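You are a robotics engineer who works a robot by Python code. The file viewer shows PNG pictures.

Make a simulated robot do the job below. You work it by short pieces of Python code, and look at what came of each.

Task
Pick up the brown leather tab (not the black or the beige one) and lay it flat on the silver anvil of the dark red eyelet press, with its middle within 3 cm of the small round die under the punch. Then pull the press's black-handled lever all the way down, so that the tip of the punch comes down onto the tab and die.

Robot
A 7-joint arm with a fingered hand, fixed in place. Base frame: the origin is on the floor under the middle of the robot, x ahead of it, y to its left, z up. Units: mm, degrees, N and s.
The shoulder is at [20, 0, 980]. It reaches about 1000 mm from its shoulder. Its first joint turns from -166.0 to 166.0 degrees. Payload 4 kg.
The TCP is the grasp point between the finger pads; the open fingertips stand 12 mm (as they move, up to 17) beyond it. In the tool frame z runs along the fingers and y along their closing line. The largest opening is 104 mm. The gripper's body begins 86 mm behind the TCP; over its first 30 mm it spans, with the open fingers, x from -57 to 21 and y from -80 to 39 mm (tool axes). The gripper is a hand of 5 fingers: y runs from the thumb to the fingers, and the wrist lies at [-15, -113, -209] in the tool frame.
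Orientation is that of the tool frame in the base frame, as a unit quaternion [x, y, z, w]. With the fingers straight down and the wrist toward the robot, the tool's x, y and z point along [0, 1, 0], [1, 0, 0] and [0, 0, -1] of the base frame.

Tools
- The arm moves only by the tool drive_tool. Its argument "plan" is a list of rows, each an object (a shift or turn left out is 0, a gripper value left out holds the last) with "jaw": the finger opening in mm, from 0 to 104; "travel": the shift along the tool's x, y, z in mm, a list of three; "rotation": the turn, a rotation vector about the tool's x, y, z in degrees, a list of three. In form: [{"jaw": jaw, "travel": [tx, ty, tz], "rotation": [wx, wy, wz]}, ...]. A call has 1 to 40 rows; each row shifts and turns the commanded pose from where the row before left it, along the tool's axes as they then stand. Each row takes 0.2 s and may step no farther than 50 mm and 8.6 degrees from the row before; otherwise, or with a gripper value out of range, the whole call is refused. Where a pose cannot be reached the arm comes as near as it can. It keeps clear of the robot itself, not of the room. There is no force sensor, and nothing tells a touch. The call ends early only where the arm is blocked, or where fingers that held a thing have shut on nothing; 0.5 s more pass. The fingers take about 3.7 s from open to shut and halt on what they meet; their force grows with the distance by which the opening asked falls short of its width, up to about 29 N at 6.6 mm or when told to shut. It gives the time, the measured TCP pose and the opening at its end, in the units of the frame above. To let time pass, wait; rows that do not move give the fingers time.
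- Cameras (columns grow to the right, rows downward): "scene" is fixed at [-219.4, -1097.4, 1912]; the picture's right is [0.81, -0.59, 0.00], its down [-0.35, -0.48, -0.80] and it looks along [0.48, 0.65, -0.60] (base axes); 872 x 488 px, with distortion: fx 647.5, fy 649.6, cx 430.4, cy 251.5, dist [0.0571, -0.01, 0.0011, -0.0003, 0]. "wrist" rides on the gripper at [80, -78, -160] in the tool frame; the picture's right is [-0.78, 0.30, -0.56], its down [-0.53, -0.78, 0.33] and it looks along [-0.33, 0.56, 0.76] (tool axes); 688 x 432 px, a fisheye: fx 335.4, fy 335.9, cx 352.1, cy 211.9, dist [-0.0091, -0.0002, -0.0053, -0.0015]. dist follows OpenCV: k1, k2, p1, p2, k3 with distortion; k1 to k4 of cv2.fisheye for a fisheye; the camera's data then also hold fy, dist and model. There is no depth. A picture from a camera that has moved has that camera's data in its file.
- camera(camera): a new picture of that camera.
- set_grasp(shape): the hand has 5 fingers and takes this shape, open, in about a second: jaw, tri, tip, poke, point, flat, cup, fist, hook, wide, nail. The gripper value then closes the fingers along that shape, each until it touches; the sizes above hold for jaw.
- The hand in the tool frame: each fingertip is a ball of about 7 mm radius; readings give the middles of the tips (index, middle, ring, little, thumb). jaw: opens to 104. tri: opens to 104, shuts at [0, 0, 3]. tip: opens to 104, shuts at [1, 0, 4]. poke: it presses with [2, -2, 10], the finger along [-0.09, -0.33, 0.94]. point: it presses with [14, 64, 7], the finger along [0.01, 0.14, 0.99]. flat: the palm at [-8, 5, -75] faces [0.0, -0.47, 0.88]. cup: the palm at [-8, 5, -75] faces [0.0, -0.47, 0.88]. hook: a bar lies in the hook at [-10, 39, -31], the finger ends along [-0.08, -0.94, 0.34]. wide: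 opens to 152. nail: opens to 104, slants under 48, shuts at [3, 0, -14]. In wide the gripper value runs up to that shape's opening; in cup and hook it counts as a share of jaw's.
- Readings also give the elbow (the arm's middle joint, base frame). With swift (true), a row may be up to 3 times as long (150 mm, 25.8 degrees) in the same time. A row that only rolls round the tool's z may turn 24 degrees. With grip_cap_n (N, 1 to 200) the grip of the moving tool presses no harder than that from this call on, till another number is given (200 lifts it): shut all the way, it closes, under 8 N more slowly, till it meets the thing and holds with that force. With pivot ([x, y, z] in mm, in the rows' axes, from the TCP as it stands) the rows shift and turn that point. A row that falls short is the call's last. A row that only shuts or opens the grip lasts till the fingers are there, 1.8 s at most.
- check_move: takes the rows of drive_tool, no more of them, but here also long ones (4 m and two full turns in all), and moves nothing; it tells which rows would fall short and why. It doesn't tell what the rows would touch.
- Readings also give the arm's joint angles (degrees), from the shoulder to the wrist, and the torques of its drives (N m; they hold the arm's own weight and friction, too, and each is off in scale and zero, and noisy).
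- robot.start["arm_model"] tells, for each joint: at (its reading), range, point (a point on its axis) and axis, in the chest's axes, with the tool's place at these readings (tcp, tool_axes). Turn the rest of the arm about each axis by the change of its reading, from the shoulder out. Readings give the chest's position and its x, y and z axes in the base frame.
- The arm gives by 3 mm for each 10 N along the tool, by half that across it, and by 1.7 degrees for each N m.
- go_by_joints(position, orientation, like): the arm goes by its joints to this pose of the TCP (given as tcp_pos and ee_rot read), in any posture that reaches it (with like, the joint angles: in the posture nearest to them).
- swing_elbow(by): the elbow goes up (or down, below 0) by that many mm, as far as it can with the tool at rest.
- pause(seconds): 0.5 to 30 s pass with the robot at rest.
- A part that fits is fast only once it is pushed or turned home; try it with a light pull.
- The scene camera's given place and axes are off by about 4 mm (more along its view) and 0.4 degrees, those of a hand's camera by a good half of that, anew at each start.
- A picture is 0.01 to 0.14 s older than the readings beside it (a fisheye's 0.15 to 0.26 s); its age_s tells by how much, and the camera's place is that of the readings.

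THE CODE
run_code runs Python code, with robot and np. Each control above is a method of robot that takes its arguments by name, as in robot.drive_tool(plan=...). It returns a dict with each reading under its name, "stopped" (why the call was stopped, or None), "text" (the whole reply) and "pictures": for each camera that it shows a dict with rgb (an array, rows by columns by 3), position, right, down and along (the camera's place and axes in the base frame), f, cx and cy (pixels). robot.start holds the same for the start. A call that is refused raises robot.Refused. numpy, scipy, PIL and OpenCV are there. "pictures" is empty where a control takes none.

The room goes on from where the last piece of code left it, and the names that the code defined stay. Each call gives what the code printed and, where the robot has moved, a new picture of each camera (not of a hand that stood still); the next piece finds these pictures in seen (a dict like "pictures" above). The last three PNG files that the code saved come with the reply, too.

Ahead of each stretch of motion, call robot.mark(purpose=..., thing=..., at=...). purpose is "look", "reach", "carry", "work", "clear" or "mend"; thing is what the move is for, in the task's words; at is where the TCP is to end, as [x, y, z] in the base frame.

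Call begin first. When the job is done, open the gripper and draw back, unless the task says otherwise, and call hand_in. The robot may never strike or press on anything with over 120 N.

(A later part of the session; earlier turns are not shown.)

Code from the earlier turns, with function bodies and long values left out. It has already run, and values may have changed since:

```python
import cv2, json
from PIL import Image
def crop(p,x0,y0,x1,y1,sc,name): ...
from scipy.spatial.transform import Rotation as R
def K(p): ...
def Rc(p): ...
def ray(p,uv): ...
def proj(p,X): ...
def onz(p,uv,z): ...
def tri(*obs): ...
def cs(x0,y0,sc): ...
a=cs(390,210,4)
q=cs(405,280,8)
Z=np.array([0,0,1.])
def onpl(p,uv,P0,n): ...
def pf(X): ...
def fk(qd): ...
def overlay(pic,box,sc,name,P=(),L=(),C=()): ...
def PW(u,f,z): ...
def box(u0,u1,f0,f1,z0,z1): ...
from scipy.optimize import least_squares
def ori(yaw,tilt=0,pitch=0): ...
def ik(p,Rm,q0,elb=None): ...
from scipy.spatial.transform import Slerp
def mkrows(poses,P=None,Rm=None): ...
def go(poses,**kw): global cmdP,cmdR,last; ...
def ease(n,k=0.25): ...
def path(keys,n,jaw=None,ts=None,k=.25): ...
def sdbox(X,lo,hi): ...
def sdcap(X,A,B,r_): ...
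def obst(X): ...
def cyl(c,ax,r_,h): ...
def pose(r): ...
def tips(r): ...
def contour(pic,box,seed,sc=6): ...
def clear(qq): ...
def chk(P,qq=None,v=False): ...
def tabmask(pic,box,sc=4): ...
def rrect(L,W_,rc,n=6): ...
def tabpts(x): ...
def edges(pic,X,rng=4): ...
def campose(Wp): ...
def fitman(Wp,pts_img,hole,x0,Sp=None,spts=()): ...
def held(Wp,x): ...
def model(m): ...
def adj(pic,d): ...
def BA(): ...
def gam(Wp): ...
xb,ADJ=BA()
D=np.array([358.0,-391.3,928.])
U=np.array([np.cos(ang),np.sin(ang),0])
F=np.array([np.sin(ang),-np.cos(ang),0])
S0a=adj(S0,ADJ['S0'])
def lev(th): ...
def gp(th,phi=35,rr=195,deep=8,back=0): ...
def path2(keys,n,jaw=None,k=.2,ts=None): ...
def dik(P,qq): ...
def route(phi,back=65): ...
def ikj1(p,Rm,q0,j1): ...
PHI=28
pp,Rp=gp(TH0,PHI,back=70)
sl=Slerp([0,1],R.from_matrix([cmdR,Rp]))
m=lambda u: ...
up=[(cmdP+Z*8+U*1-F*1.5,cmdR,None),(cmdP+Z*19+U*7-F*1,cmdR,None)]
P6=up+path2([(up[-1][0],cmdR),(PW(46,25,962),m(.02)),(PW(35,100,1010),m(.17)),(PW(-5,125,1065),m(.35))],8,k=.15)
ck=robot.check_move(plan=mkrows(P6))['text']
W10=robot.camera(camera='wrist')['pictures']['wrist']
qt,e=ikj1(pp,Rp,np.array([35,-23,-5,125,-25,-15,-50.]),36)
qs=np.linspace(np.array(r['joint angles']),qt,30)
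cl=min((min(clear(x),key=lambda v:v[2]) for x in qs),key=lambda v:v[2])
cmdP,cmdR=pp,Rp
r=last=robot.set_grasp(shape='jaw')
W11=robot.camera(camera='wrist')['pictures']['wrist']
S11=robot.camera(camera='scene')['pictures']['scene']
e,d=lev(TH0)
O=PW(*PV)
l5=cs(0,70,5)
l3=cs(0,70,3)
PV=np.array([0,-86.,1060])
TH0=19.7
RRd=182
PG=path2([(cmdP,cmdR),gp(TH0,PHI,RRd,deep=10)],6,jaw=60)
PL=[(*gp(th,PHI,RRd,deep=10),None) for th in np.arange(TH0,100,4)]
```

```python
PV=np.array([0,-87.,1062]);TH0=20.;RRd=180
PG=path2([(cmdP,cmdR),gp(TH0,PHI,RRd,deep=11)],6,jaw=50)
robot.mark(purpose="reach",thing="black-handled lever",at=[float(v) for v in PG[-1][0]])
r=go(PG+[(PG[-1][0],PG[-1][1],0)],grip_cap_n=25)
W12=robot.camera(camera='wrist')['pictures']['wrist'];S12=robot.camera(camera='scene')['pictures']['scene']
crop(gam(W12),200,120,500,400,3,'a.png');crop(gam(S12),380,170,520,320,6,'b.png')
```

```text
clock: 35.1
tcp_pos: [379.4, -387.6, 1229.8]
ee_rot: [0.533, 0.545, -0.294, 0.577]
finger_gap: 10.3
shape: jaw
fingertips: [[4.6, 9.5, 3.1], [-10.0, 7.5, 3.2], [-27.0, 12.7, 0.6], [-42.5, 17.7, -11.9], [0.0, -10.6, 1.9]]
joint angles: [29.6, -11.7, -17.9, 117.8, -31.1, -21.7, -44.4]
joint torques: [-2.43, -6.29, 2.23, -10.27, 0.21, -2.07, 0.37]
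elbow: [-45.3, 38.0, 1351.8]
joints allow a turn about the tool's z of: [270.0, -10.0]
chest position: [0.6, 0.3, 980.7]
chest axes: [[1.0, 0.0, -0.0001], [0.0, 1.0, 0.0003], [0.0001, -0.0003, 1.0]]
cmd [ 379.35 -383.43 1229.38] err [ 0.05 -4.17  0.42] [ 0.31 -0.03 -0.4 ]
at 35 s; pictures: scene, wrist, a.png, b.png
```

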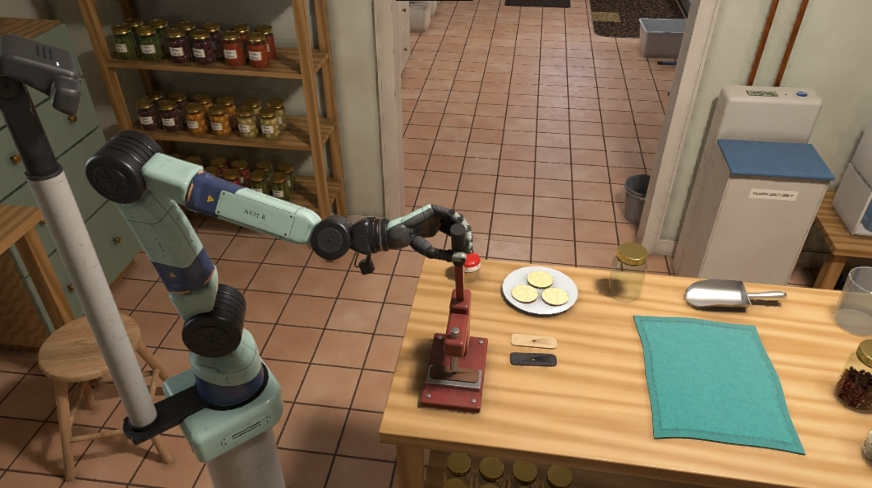

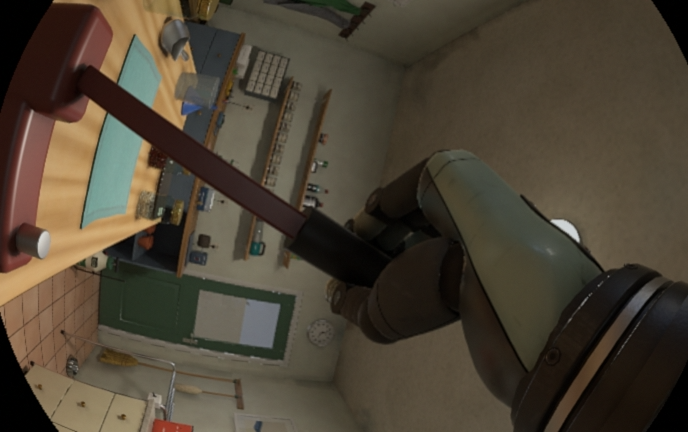

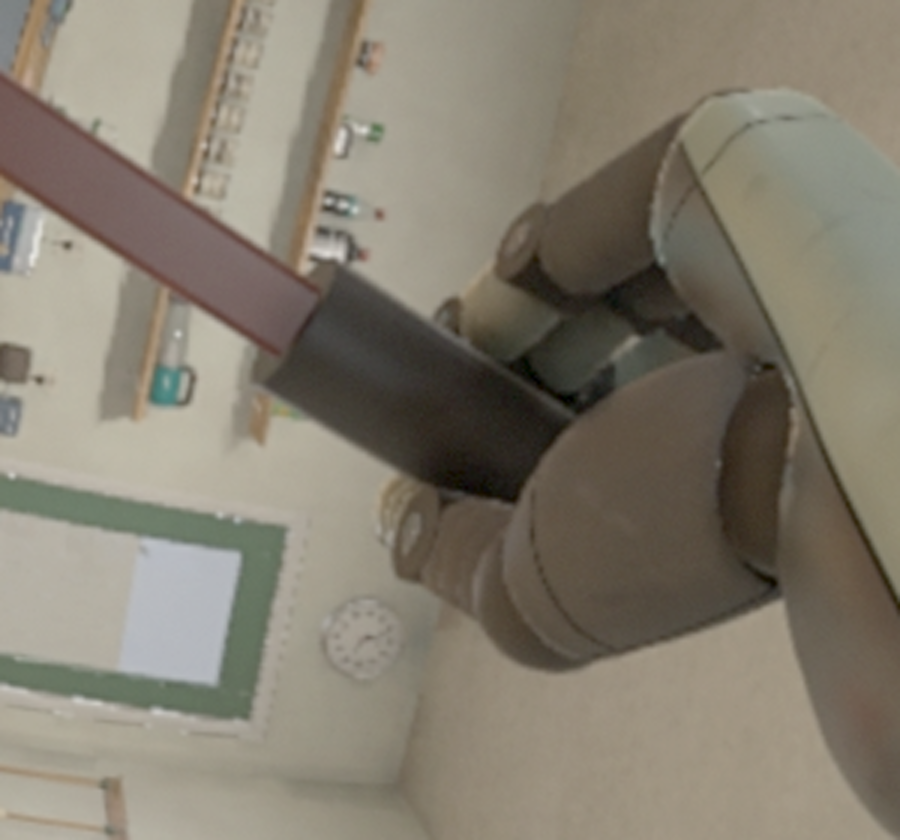

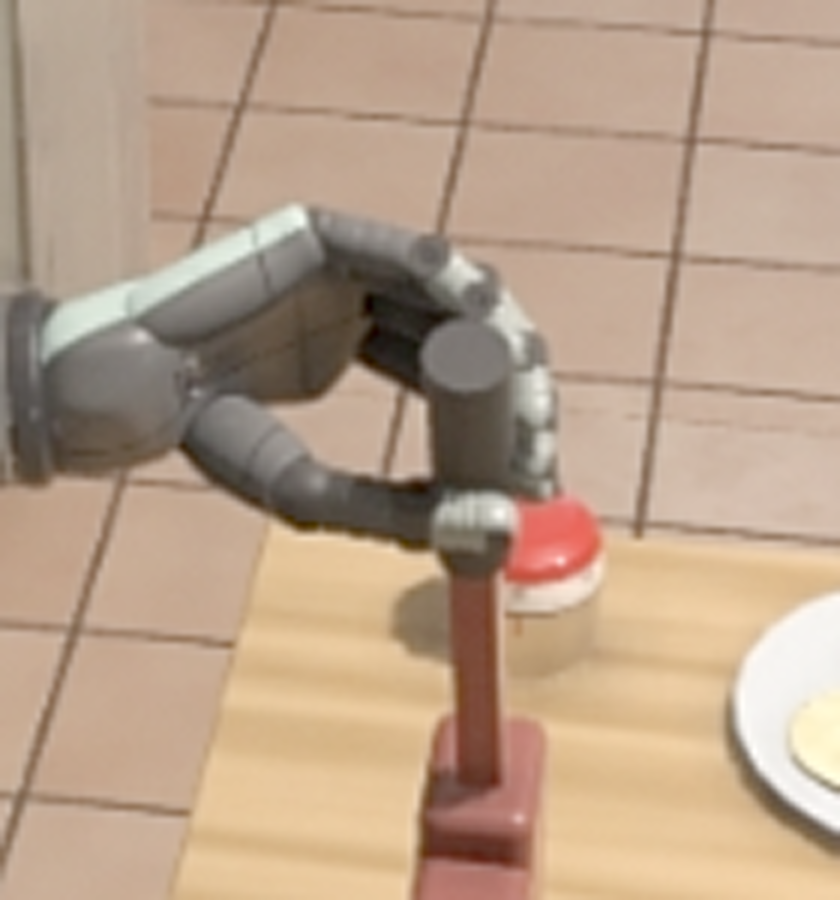

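```python
DP=16
robot.mark(purpose="work",thing="black-handled lever",at=[float(v) for v in gp(88,PHI,RRd,deep=DP)[0]])
PL=[(*gp(TH0+(64-TH0)*u,PHI,RRd,deep=DP),None) for u in ease(12,.2)]
ck=robot.check_move(plan=mkrows(PL+[(*gp(th,PHI,RRd,deep=DP),None) for th in (70,76,82,88,94)]))['text'];assert 'every row' in ck,ck
r=go(PL)
W13=robot.camera(camera='wrist')['pictures']['wrist'];S13=robot.camera(camera='scene')['pictures']['scene']
e,d=lev(64);O=PW(*PV);er=np.array(r['tcp_pos'])-cmdP;print('err radial,tangent,U',er@e,er@d,er@U)
overlay(gam(W13),(0,20,400,432),3,'a.png',L=[np.linspace(O,O+e*230,20)],P=[O]+[PW(0,0,z) for z in (1056,1046,1036,953,943,933)]);crop(gam(S13),380,250,520,420,6,'b.png')
```

```text
clock: 38.0
tcp_pos: [316.1, -458.9, 1134.5]
ee_rot: [0.726, 0.43, 0.015, 0.536]
finger_gap: 5.8
shape: jaw
fingertips: [[7.1, 8.2, 3.7], [-10.1, 1.1, 0.8], [-26.6, 5.2, -2.4], [-41.7, 16.6, -12.4], [1.6, -4.7, 0.0]]
joint angles: [31.5, 2.6, -38.5, 123.3, -37.7, -51.9, 5.4]
joint torques: [1.39, -7.27, -1.57, -5.89, 0.42, -0.81, 0.08]
elbow: [37.1, -11.3, 1357.5]
joints allow a turn about the tool's z of: [190.0, -300.0]
chest position: [0.7, 0.4, 980.7]
chest axes: [[1.0, 0.0, -0.0002], [0.0, 1.0, 0.0002], [0.0002, -0.0002, 1.0]]
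cmd [ 313.35 -456.89 1134.16] err [ 2.75 -2.01  0.34] [ 0.21 -0.03 -0.06]
err radial,tangent,U -0.2911266516256246 -0.5253117025681793 3.3691109613668493
at 38 s; pictures: scene, wrist, a.png, b.png
```

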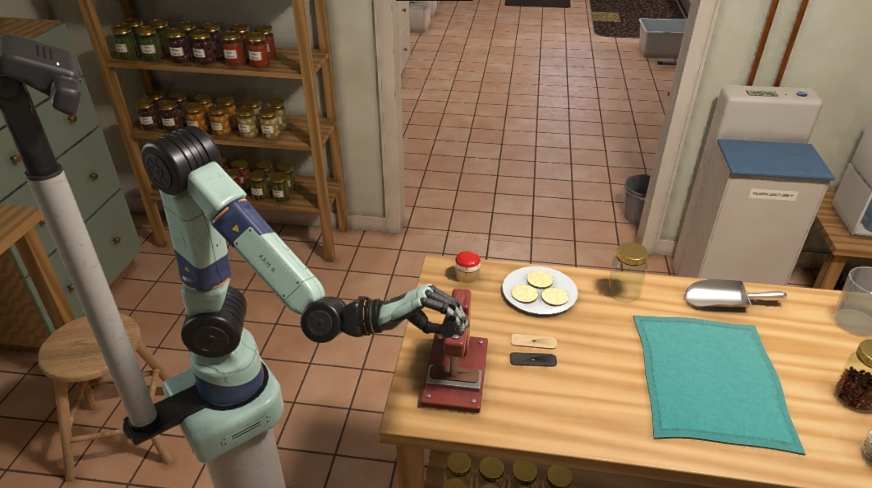

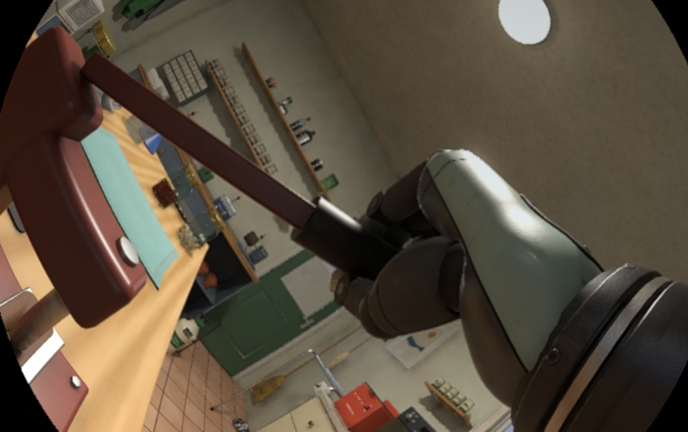

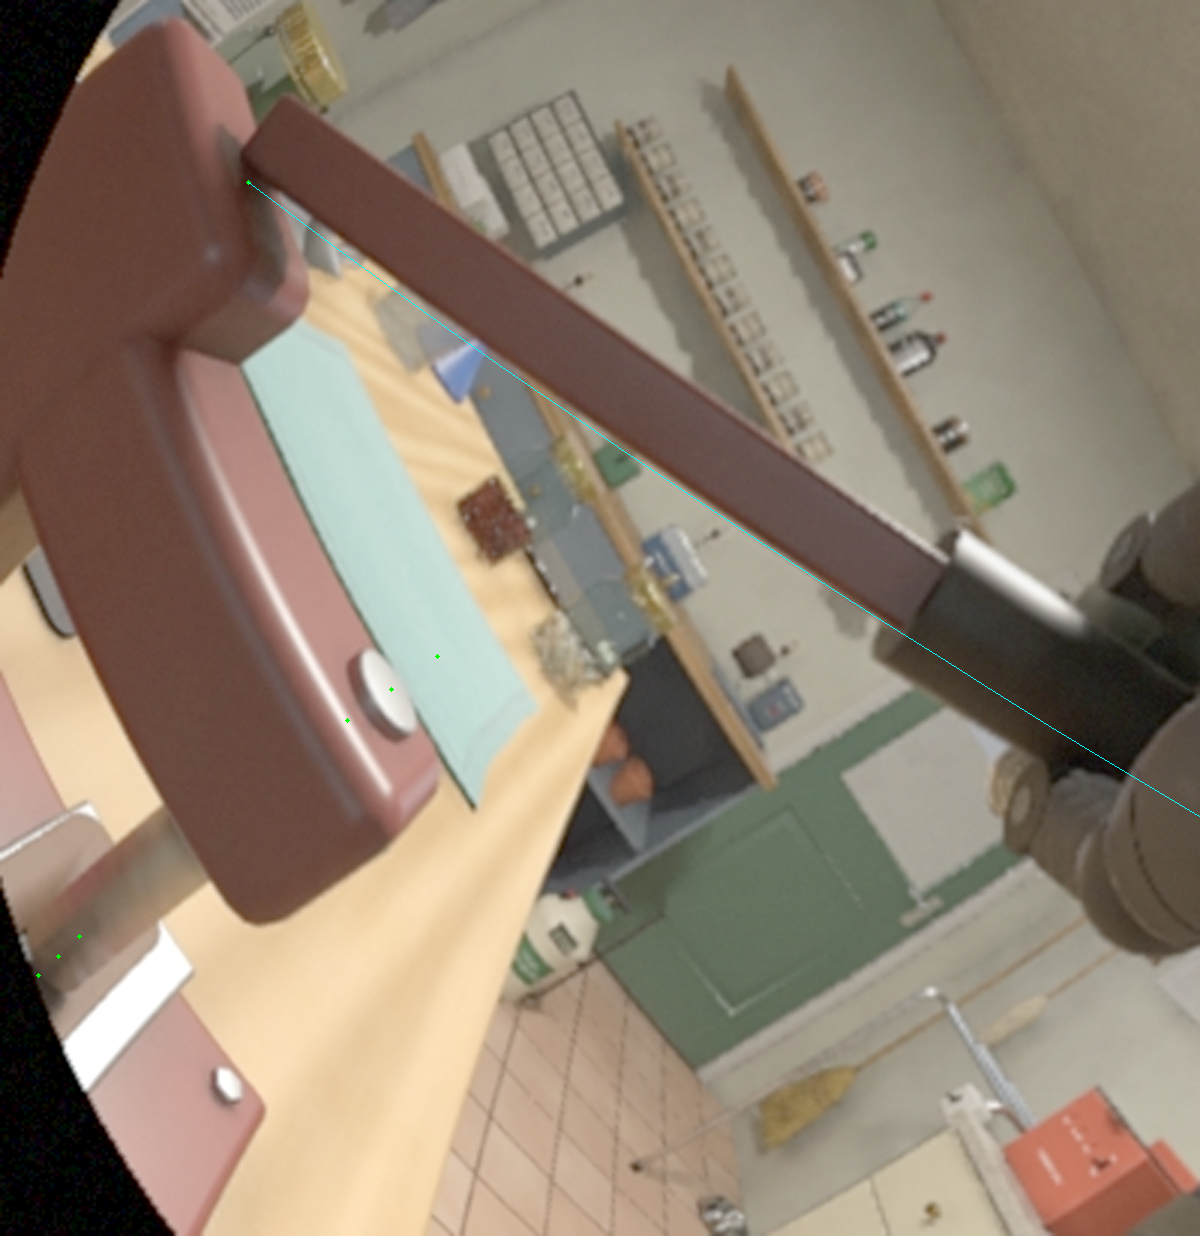

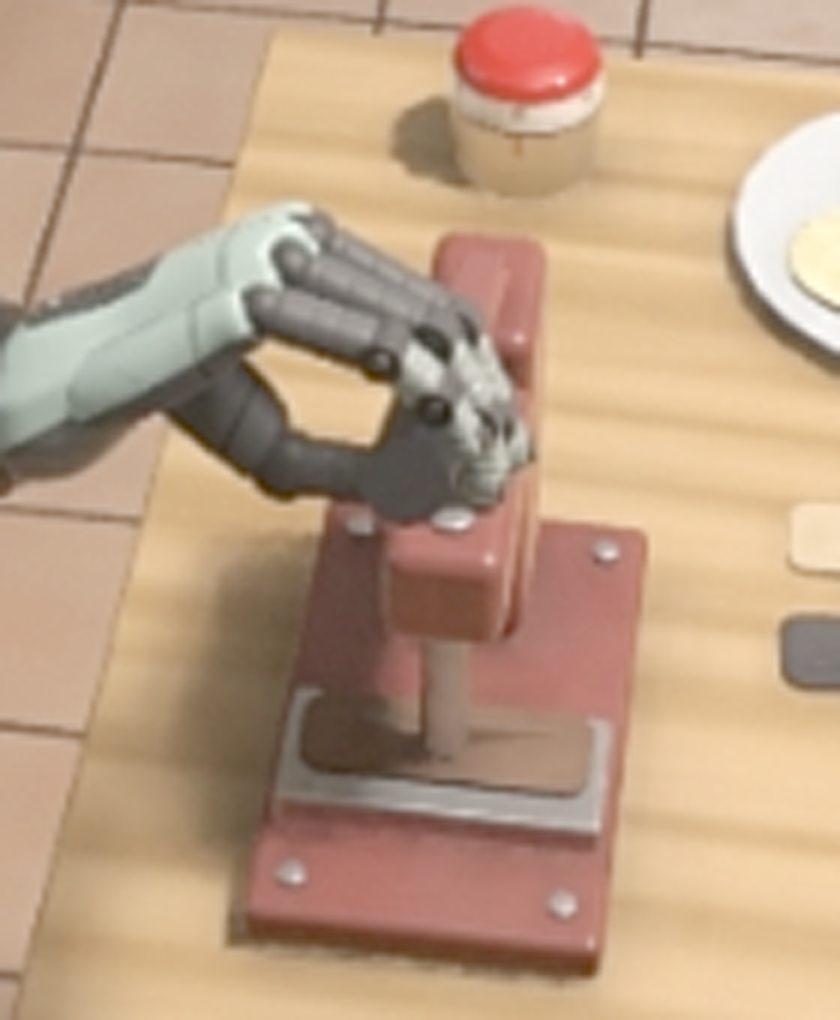

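```python
m3=cs(0,20,3);s6=cs(380,250,6)
A_=np.array([pf(onpl(W13,u,D-U*6.5,U)) for u in [m3(288,97),m3(243,153),m3(945,565),m3(908,625)]]);print(A_)
dd=A_[2:].mean(0)-A_[:2].mean(0);print('angle',np.degrees(np.arctan2(dd[1],dd[2])),np.linalg.norm(dd))
print('ramtop wrist',pf(onpl(W13,m3(389,692),D,U)))
for pic,uv in((W11,[l5(90,462),l5(42,1025)]),(W13,[m3(20,465),m3(245,915)])): print('head bottom',[pf(onpl(pic,u,D-U*19,U)) for u in uv])
def strip(pics,name,box=(430,318,480,392),sc=10):
    x0,y0,x1,y1=box
    Image.fromarray(np.hstack([cv2.resize(gam(p_)['rgb'][y0:y1,x0:x1],None,fx=sc,fy=sc,interpolation=cv2.INTER_CUBIC) for p_ in pics])).save(name)
strip([S11,S13],'a.png')
for z in (1056,1046,1036,952,942,932,929): print(z,(proj(S0a,PW(0,0,z))[0]-[430,318]+.5)*10-.5)
```

```text
[[  -6.5   -93.   1075.29]
 [  -6.5   -88.79 1064.63]
 [  -6.5    30.27 1133.3 ]
 [  -6.5    35.22 1123.42]]
angle 64.71707677947464 136.73667186249583
ramtop wrist [  -0.      0.26 1045.41]
head bottom [array([ -19.  ,  -65.74, 1004.72]), array([ -19.  ,   14.71, 1005.58])]
head bottom [array([ -19.  ,  -65.04, 1009.31]), array([ -19.  ,   14.19, 1008.19])]
1056 [253.31 119.63]
1046 [252.35 157.96]
1036 [251.4  195.94]
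952 [243.76 501.8 ]
942 [242.89 536.72]
932 [242.03 571.34]
929 [241.77 581.66]
at 38 s; pictures: a.png
```

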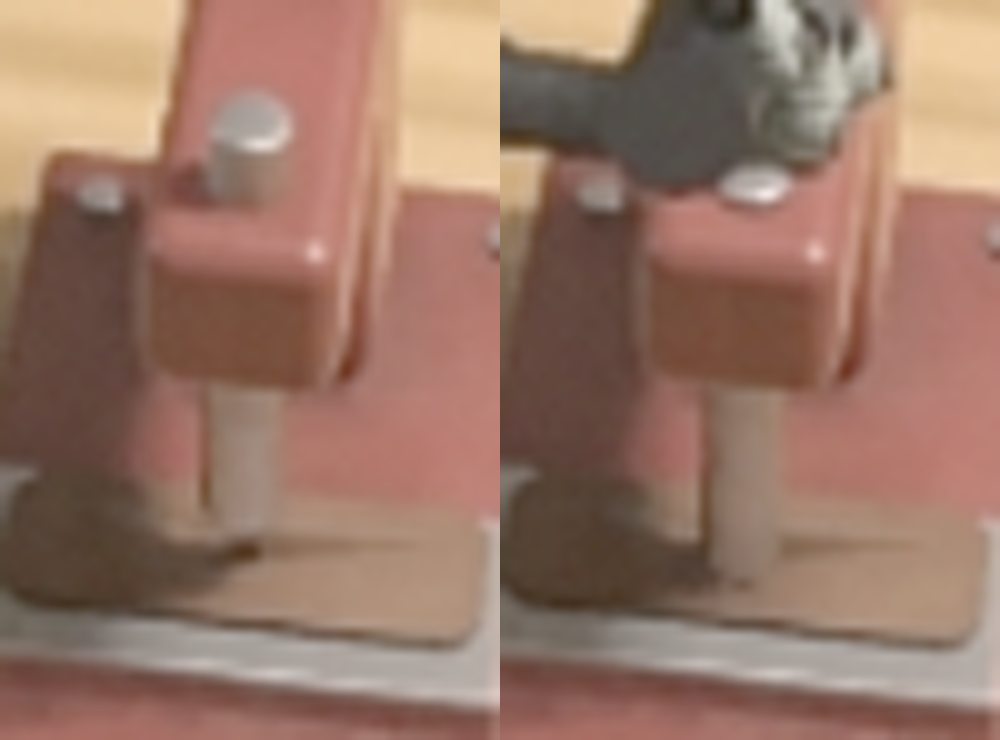

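```python
FREE=[([-61.0,-19.2,-36.2,65.3,-24.7,93.6,13.0],[0.14,1.31,1.43,-7.86,-0.21,-0.98,0.01]),
([-85.0,-44.9,-116.2,81.2,-76.8,66.0,76.5],[0.04,17.01,4.78,-7.59,-0.88,-0.33,0.06]),
([-91.0,-49.0,-120.3,83.9,-82.3,64.7,86.5],[-0.29,17.82,4.75,-6.6,-0.88,-0.17,0.07]),
([-74.8,-49.6,-107.8,90.3,-77.3,47.2,67.4],[0.72,15.93,6.49,-6.48,-0.44,-0.71,-0.03]),
([-90.6,-70.5,-100.5,52.5,-29.2,102.5,-76.4],[-0.23,21.53,6.66,-3.42,0.83,0.21,-0.02]),
([-61.3,-52.2,-89.6,74.4,-21.9,79.1,-78.9],[0.39,16.25,6.7,-5.56,0.73,-0.54,-0.02]),
([36.5,-23.4,-5.0,124.6,-19.8,-15.1,-53.4],[0.58,-0.83,-0.02,-10.83,0.27,-1.35,0.04]),
([36.6,-23.3,-4.9,124.5,-19.7,-15.0,-53.5],[-0.08,-2.02,-0.24,-10.43,0.14,-1.5,0.06])]
def Greg(qq):
    pp,RR,pts,axs=fk(qq);cols=[]
    for X,n in ((pts[3],3),(pts[5],5),(pts[5]+axs[6]*120,6)):
        cols.append([np.cross(axs[i],(X-pts[i])/1000)[2]*9.81 if i<n else 0 for i in range(7)])
    return np.array(cols).T
ms=np.linalg.lstsq(np.vstack([Greg(x) for x,_ in FREE]),np.concatenate([y for _,y in FREE]),rcond=None)[0];print(ms)
def force(r,th):
    qq=r['joint angles'];pp,RR,pts,axs=fk(qq);pp=pp-RR[:,2]*18;tau=np.array(r['joint torques'])-Greg(qq)@ms
    wt=np.array([1,1,1,1,2,2,2.]);f=np.linalg.lstsq(np.cross(axs,(pp-pts)/1000)*wt[:,None],tau*wt,rcond=None)[0];e,d=lev(th);return np.array([f@e,f@d,f@U])
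print('force radial,tangent,U',force(r,64))
def pull(ths,dp=18):
    global r
    r=go([(*gp(th,PHI,RRd,deep=dp),None) for th in ths]);th=ths[-1]
    e,d=lev(th);er=np.array(r['tcp_pos'])-cmdP;print('err radial,tangent,U',np.array([er@e,er@d,er@U]),'force',force(r,th))
    return robot.camera(camera='wrist')['pictures']['wrist'],robot.camera(camera='scene')['pictures']['scene']
W14,S14=pull([66,69.5,73,76.5,79,80])
overlay(gam(W14),(0,20,400,432),3,'a.png',P=[O]+[PW(0,0,z) for z in (1056,1046,1036,953,943,933)]);strip([S13,S14],'b.png');crop(gam(W14),10,290,150,432,7,'c.png')
```

```text
[2.69 1.03 1.24]
force radial,tangent,U [ 0.    2.67 -5.92]
clock: 39.7
tcp_pos: [308.2, -470.0, 1088.4]
ee_rot: [0.769, 0.373, 0.128, 0.503]
finger_gap: 5.8
shape: jaw
fingertips: [[6.9, 7.2, 2.6], [-10.6, 0.0, 0.4], [-27.6, 6.0, -0.6], [-41.4, 15.8, -11.9], [1.6, -4.7, 0.0]]
joint angles: [35.5, 11.3, -38.6, 125.5, -33.0, -62.8, 19.3]
joint torques: [3.06, -5.33, -3.56, -1.8, 0.13, 1.37, -0.13]
elbow: [83.8, -44.4, 1353.9]
joints allow a turn about the tool's z of: [160.0, -310.0]
chest position: [0.6, 0.7, 980.7]
chest axes: [[1.0, 0.0, -0.0001], [0.0, 1.0, -0.0001], [0.0001, 0.0001, 1.0]]
cmd [ 305.04 -467.87 1084.93] err [ 3.16 -2.13  3.47] [-0.06 -0.08 -0.27]
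err radial,tangent,U [-0.08 -3.53  3.75] force [ 2.93 10.94 -5.16]
at 40 s; pictures: scene, wrist, a.png, b.png, c.png
```

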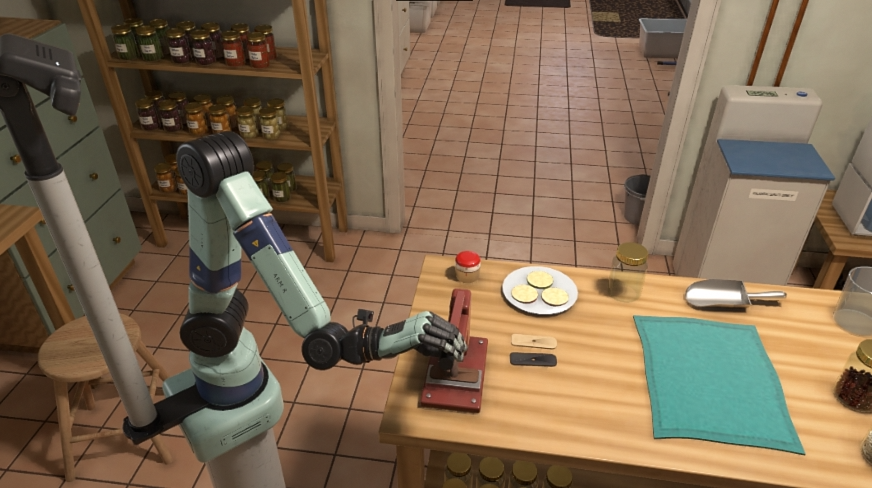

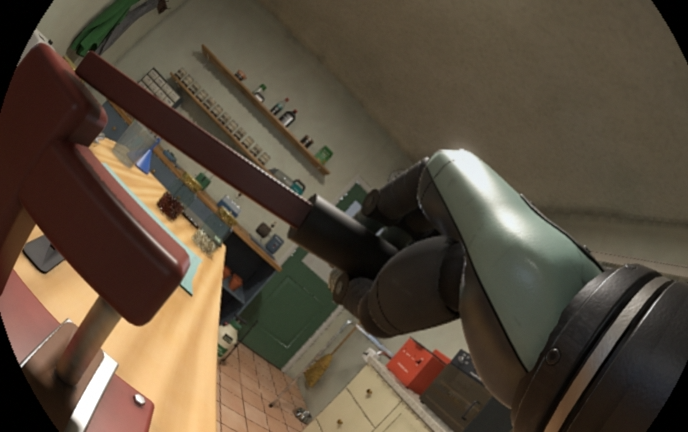

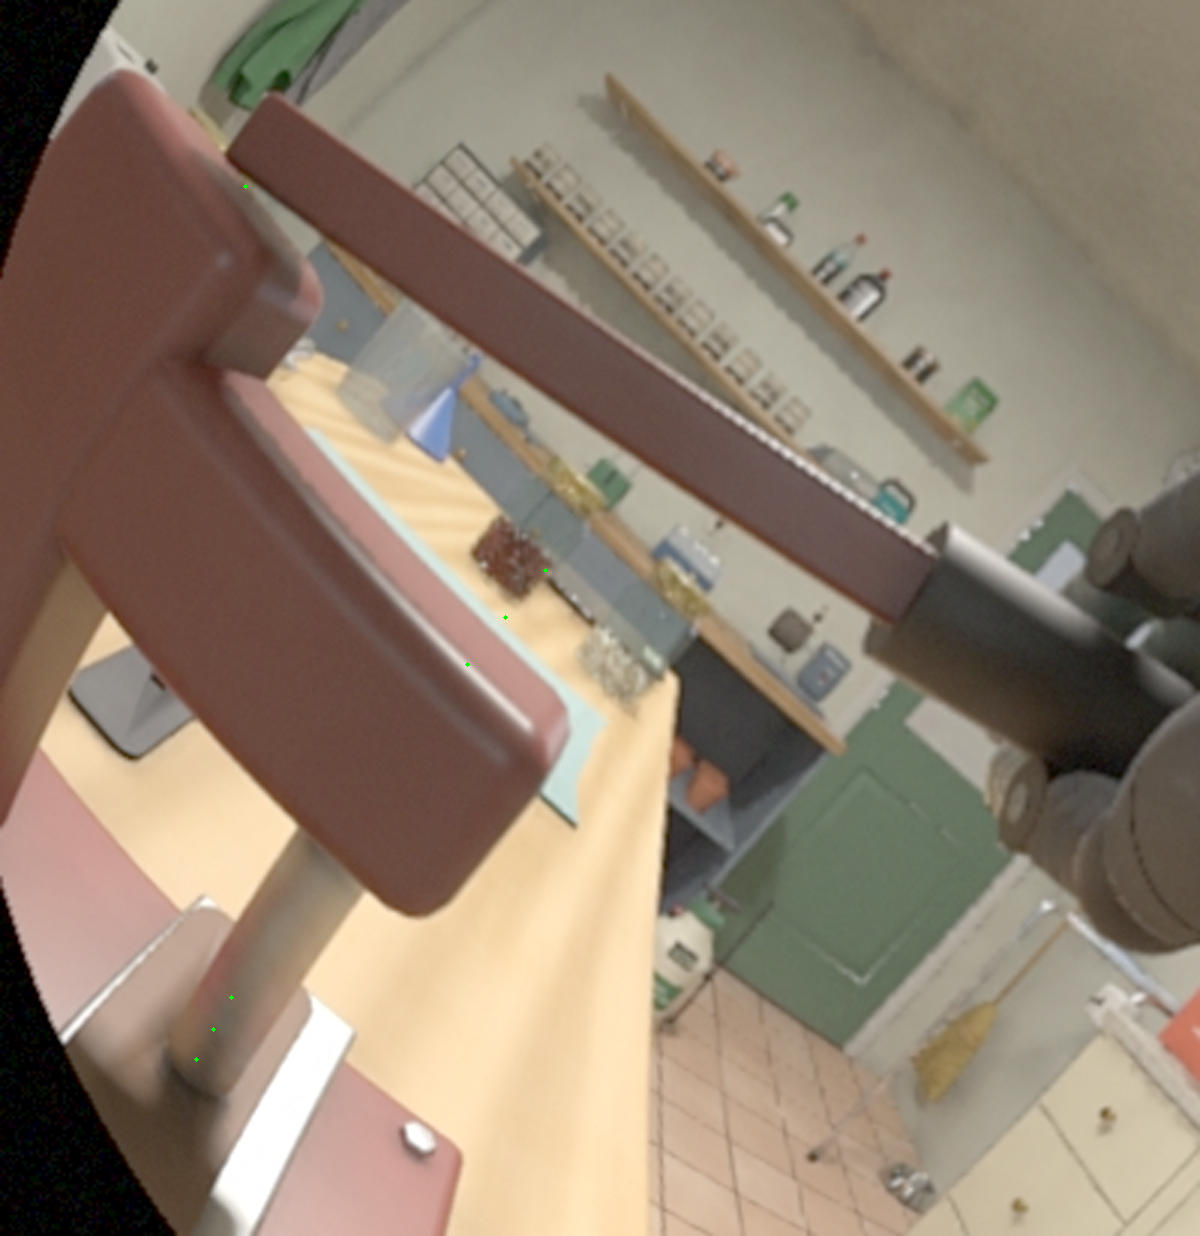

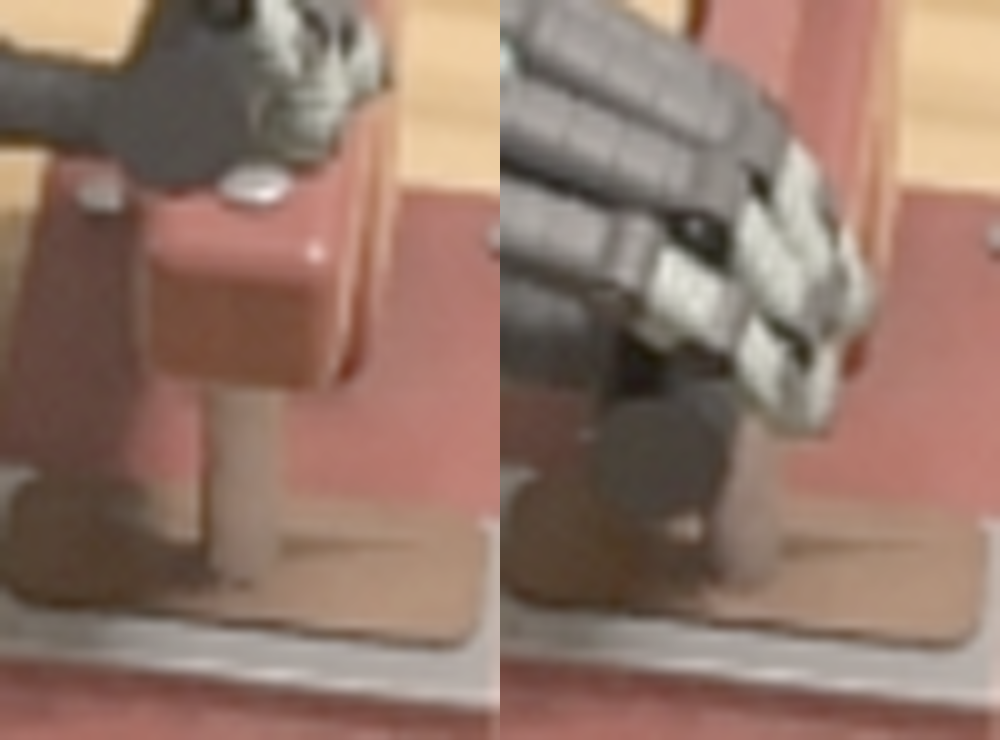

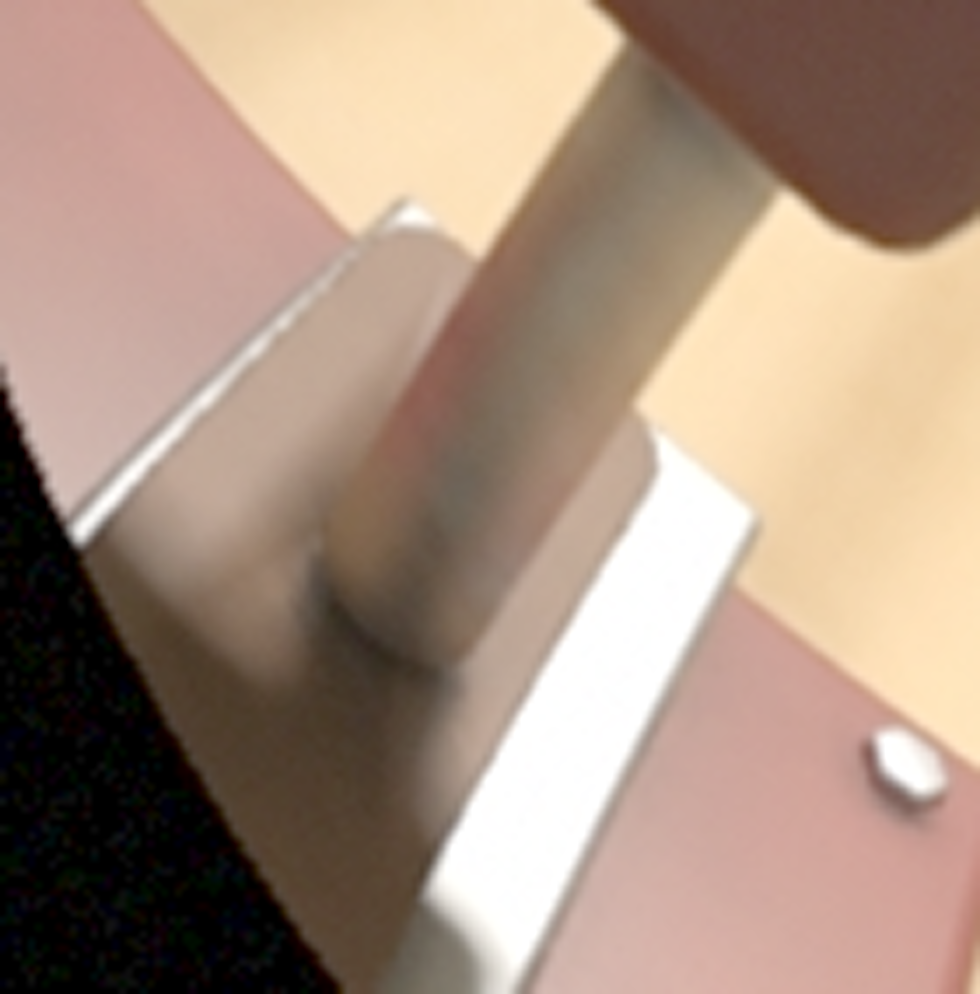

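```python
A_=np.array([pf(onpl(W14,u,D-U*6.5,U)) for u in [m3(272,92),m3(226,154),m3(935,558),m3(895,620)]]);dd=A_[2:].mean(0)-A_[:2].mean(0);print(A_,'angle',np.degrees(np.arctan2(dd[1],dd[2])))
W15,S15=pull([81.5,83],dp=20)
overlay(gam(W15),(0,20,400,432),3,'a.png',P=[O]+[PW(0,0,z) for z in (1056,1046,1036,953,943,933)]);strip([S14,S15],'b.png');crop(gam(W15),10,290,150,432,7,'c.png')
```

```text
[[  -6.5   -92.75 1075.78]
 [  -6.5   -90.86 1063.5 ]
 [  -6.5    43.68 1099.46]
 [  -6.5    45.62 1088.08]] angle 79.97090919427085
clock: 40.7
tcp_pos: [309.3, -471.0, 1081.1]
ee_rot: [0.774, 0.364, 0.148, 0.496]
finger_gap: 5.3
shape: jaw
fingertips: [[5.4, 10.6, 2.8], [-10.3, 2.2, 1.0], [-27.6, 6.0, -0.6], [-42.3, 19.0, -11.7], [1.4, 1.3, -2.4]]
joint angles: [36.1, 13.0, -38.1, 125.5, -31.6, -64.3, 21.4]
joint torques: [3.79, -2.66, -3.94, 2.84, -0.25, 2.7, 0.02]
elbow: [89.4, -48.6, 1349.5]
joints allow a turn about the tool's z of: [160.0, -310.0]
chest position: [0.6, 0.7, 980.7]
chest axes: [[1.0, 0.0, -0.0002], [0.0, 1.0, -0.0002], [0.0002, 0.0002, 1.0]]
cmd [ 305.55 -469.87 1074.62] err [ 3.75 -1.13  6.48] [-0.13 -0.01 -0.66]
err radial,tangent,U [-1.02 -6.66  3.47] force [ 3.06 17.77 -9.93]
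at 41 s; pictures: scene, wrist, a.png, b.png, c.png
```

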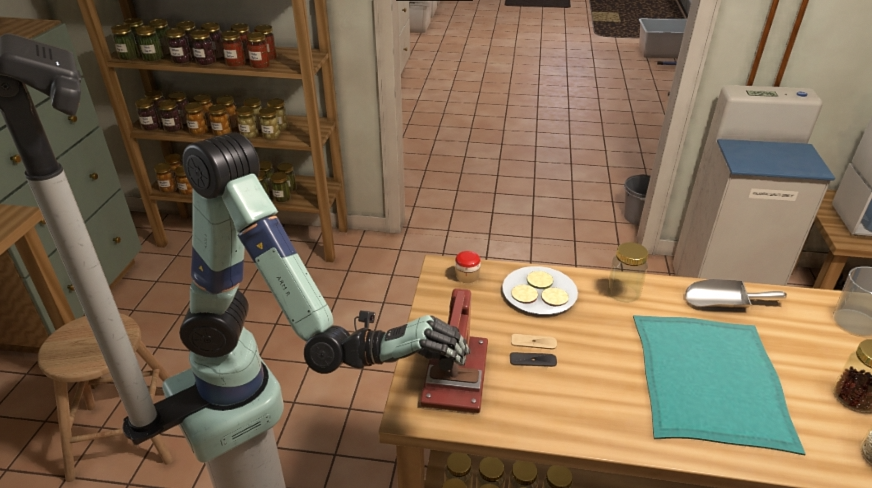

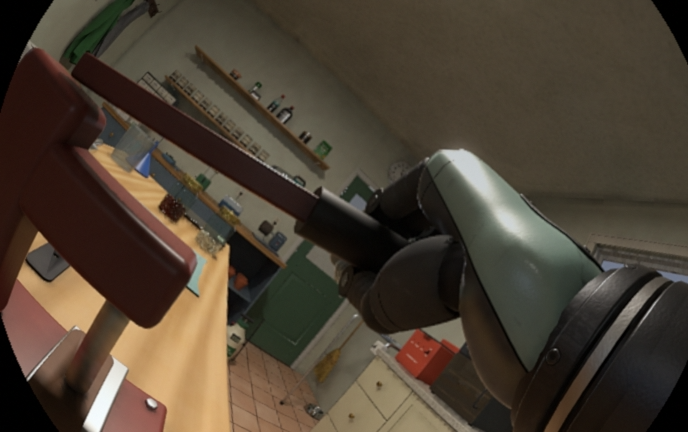

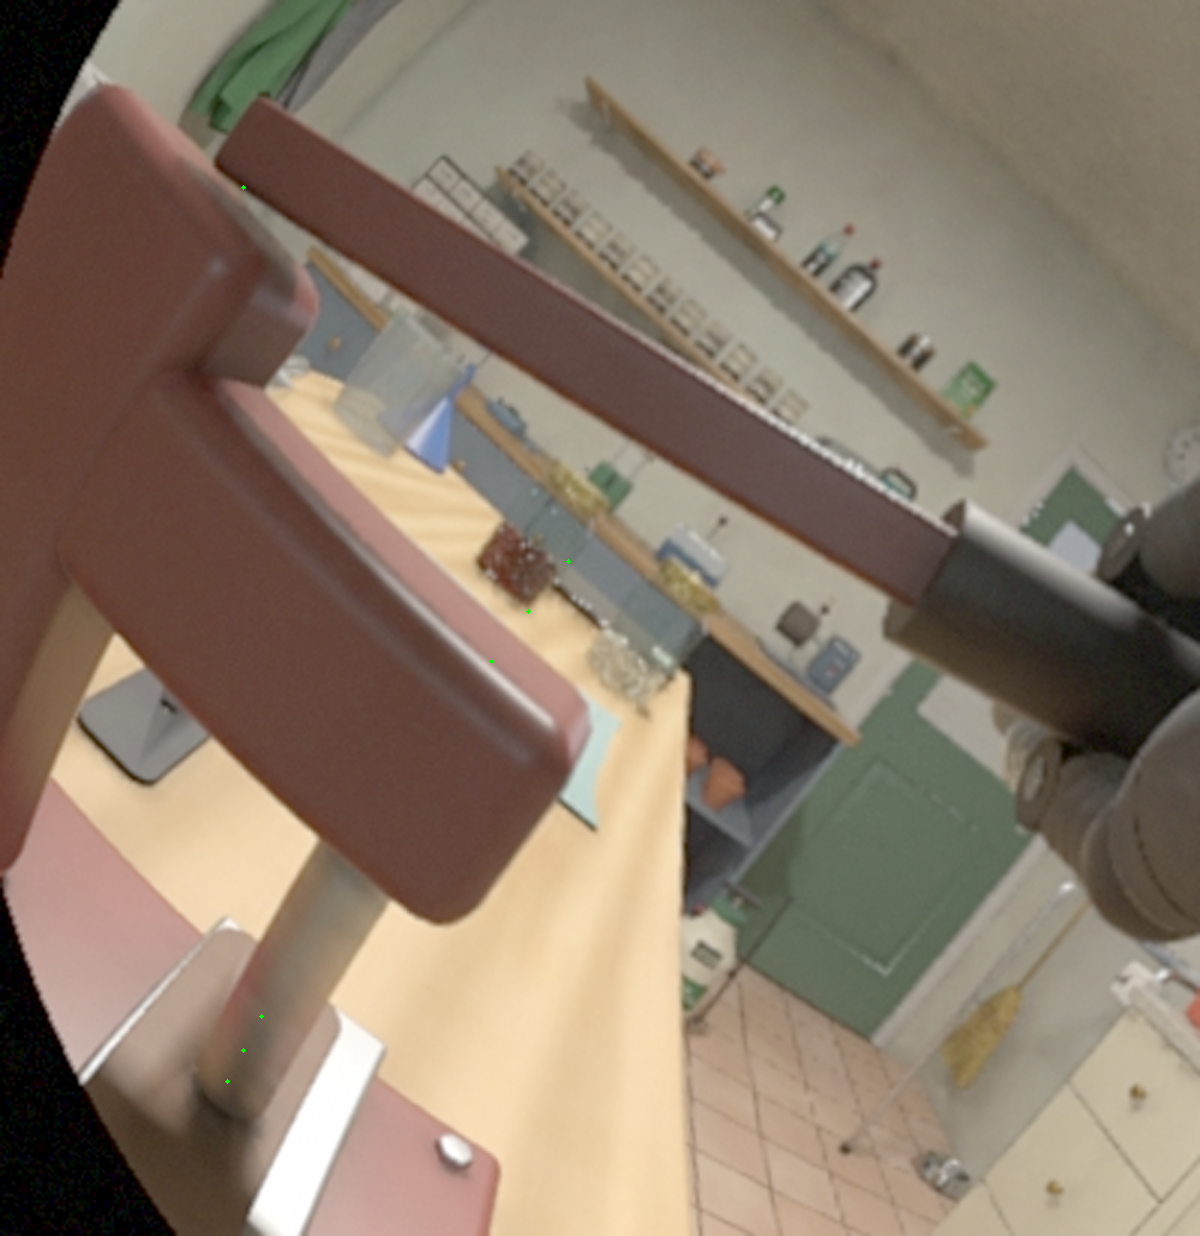

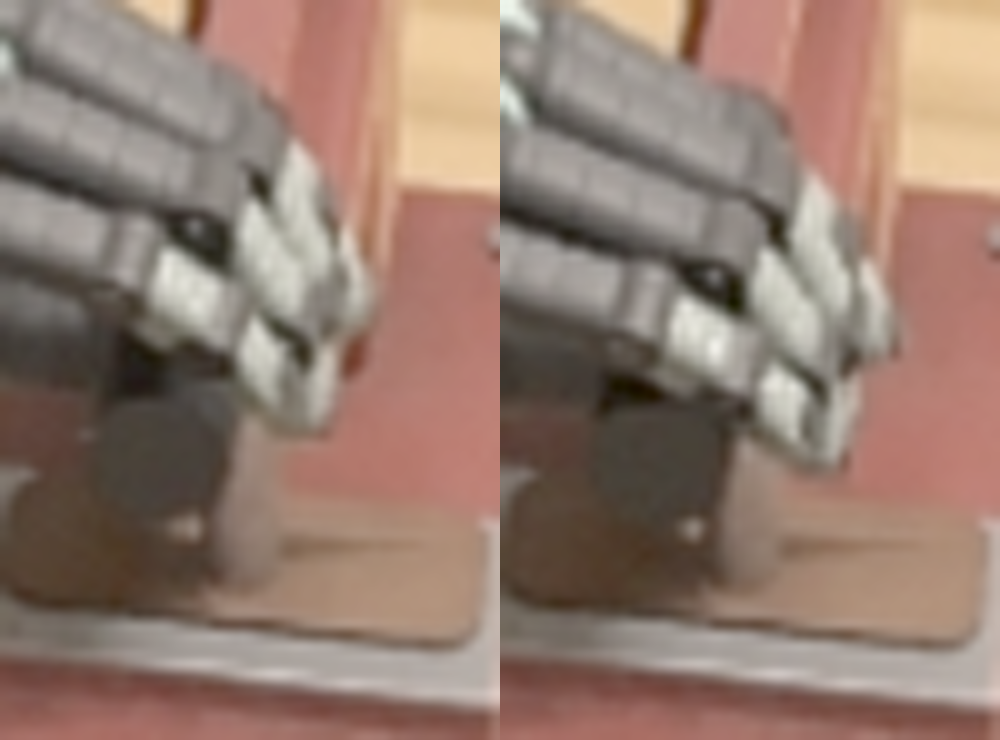

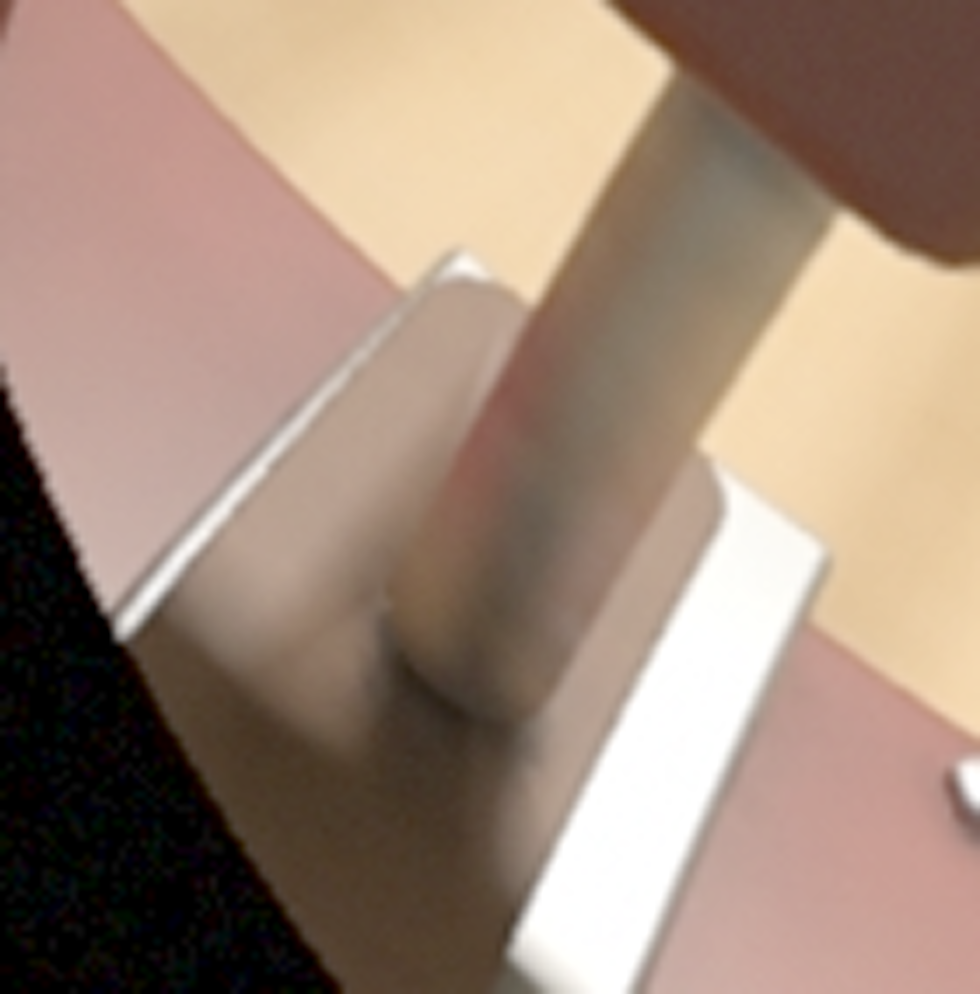

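```python
c7=cs(10,290,7)
M=model(xb[:14]);Wq=W15
ob={'anvFR':c7(831,552),'anvBR':c7(458,248),'boltFR':m3(455,1149)}
def f(d):
    pc=adj(Wq,d);e=[*(d[:3]/3),*(d[3:]/.4)]
    for k_,uv in ob.items(): e+=list((proj(pc,M[k_])[0]-uv)/.4)
    for u1,u2 in ((c7(672,72),c7(838,207)),(c7(420,500),c7(585,615))):
        e.append((pf(onpl(pc,u1,D,U))[1]+pf(onpl(pc,u2,D,U))[1])/2/.4)
    e.append((pf(onpl(pc,m3(200,730),D-U*18,U))[2]-1004.5)/1)
    return e
o=least_squares(f,np.zeros(6));pc=adj(Wq,o.x);print(o.x,np.round(o.fun,1))
print('radius',pf(onpl(pc,c7(420,500),D,U)),pf(onpl(pc,c7(585,615),D,U)))
print('punch near rim',pf(onpl(pc,c7(440,700),D-U*7,U)),'anvil z',xb[2])
g1=S14['rgb'][356:372,437:455].astype(np.float32).mean(-1);g2=S15['rgb'][356:372,437:455].astype(np.float32).mean(-1)
print(g1[9:,6:12].round(),g2[9:,6:12].round(),sep='\n')
strip([S11,S13,S15],'a.png',box=(442,360,468,386),sc=16)
crop(gam(W10),265,135,335,190,14,'b.png')
```

```text
[-2.25 -0.34  3.89  0.52  0.17  0.75] [-0.8 -0.1  1.3  1.3  0.4  1.9 -1.2  0.3 -1.2 -0.3  0.5 -0.3 -0.  -2.2
 -2. ]
radius [ -0.    -9.   942.73] [  0.     7.28 944.71]
punch near rim [ -7.     0.39 931.29] anvil z 927.8957330381194
[[22. 21. 22. 21. 22. 21.]
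 [22. 21. 21. 21. 22. 21.]
 [22. 22. 22. 22. 22. 22.]
 [22. 21. 23. 21. 21. 21.]
 [20. 22. 21. 22. 27. 35.]
 [21. 23. 27. 33. 53. 64.]
 [19. 19. 23. 28. 43. 51.]]
[[22. 22. 21. 20. 21. 22.]
 [22. 21. 22. 22. 23. 21.]
 [20. 20. 22. 22. 21. 20.]
 [22. 21. 23. 20. 21. 20.]
 [21. 22. 19. 20. 20. 21.]
 [19. 19. 19. 21. 27. 48.]
 [18. 17. 19. 21. 24. 42.]]
at 41 s; pictures: a.png, b.png
```

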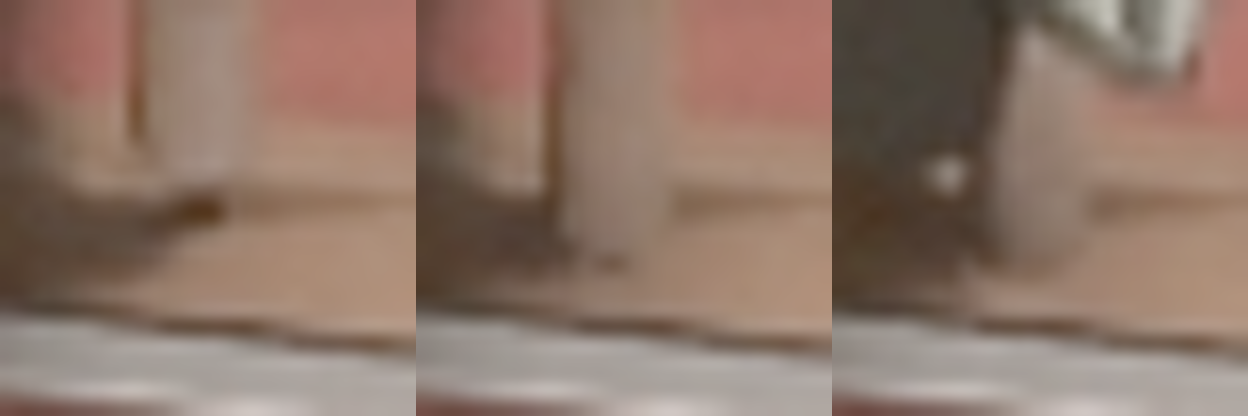

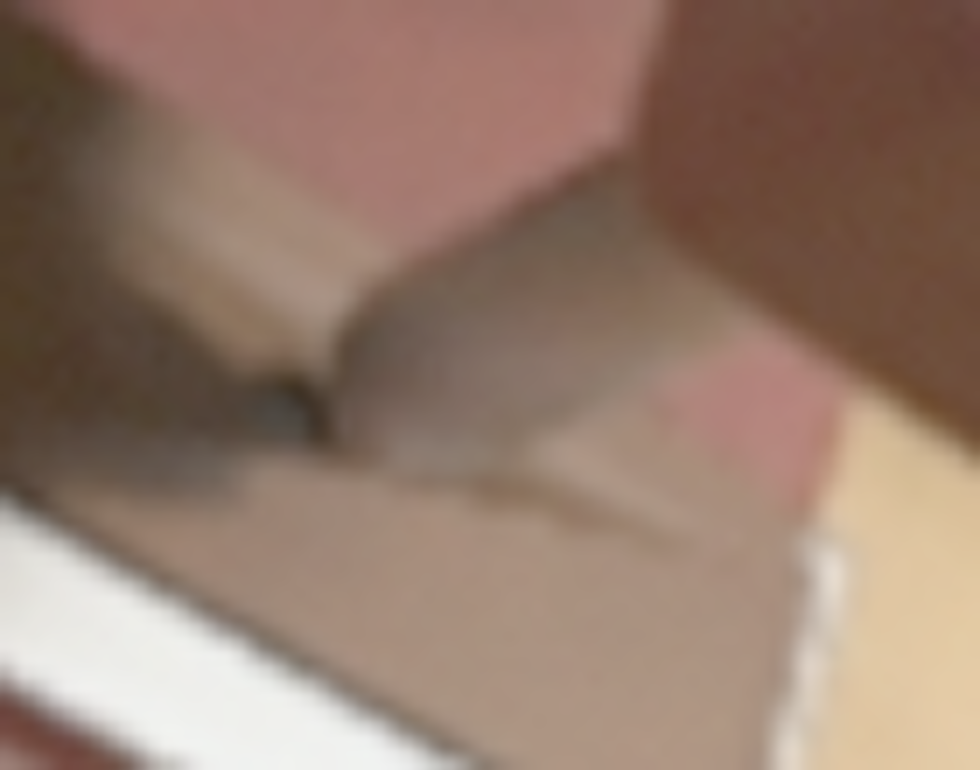

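```python
robot.mark(purpose="clear",thing="black-handled lever",at=[float(v) for v in gp(78,PHI,RRd,deep=16,back=110)[0]])
r=go([(*gp(80.5,PHI,RRd,deep=19),None),(*gp(78.5,PHI,RRd,deep=17),60),(*gp(78.5,PHI,RRd,deep=17),60)])
print(force(r,78.5))
W16=robot.camera(camera='wrist')['pictures']['wrist'];S16=robot.camera(camera='scene')['pictures']['scene']
overlay(gam(W16),(0,20,400,432),3,'a.png',P=[O]);crop(gam(S16),380,250,520,420,6,'b.png')
```

```text
clock: 41.9
tcp_pos: [304.4, -465.5, 1090.8]
ee_rot: [0.766, 0.378, 0.119, 0.506]
finger_gap: 51.6
shape: jaw
fingertips: [[5.7, 43.1, 3.7], [-11.0, 36.0, 2.4], [-27.2, 41.1, -0.8], [-42.0, 49.1, -14.5], [-0.2, -35.3, 3.3]]
joint angles: [35.3, 10.4, -38.8, 125.9, -33.5, -62.4, 17.8]
joint torques: [-0.13, -8.34, -1.25, -7.0, 0.64, -1.0, 0.05]
elbow: [73.3, -38.0, 1354.1]
joints allow a turn about the tool's z of: [160.0, -310.0]
chest position: [0.5, 0.7, 980.7]
chest axes: [[1.0, 0.0, 0.0], [0.0, 1.0, -0.0001], [0.0, 0.0001, 1.0]]
cmd [ 304.94 -466.71 1090.07] err [-0.54  1.21  0.73] [-0.04  0.04 -0.08]
[0.33 1.26 0.99]
at 42 s; pictures: scene, wrist, a.png, b.png
```

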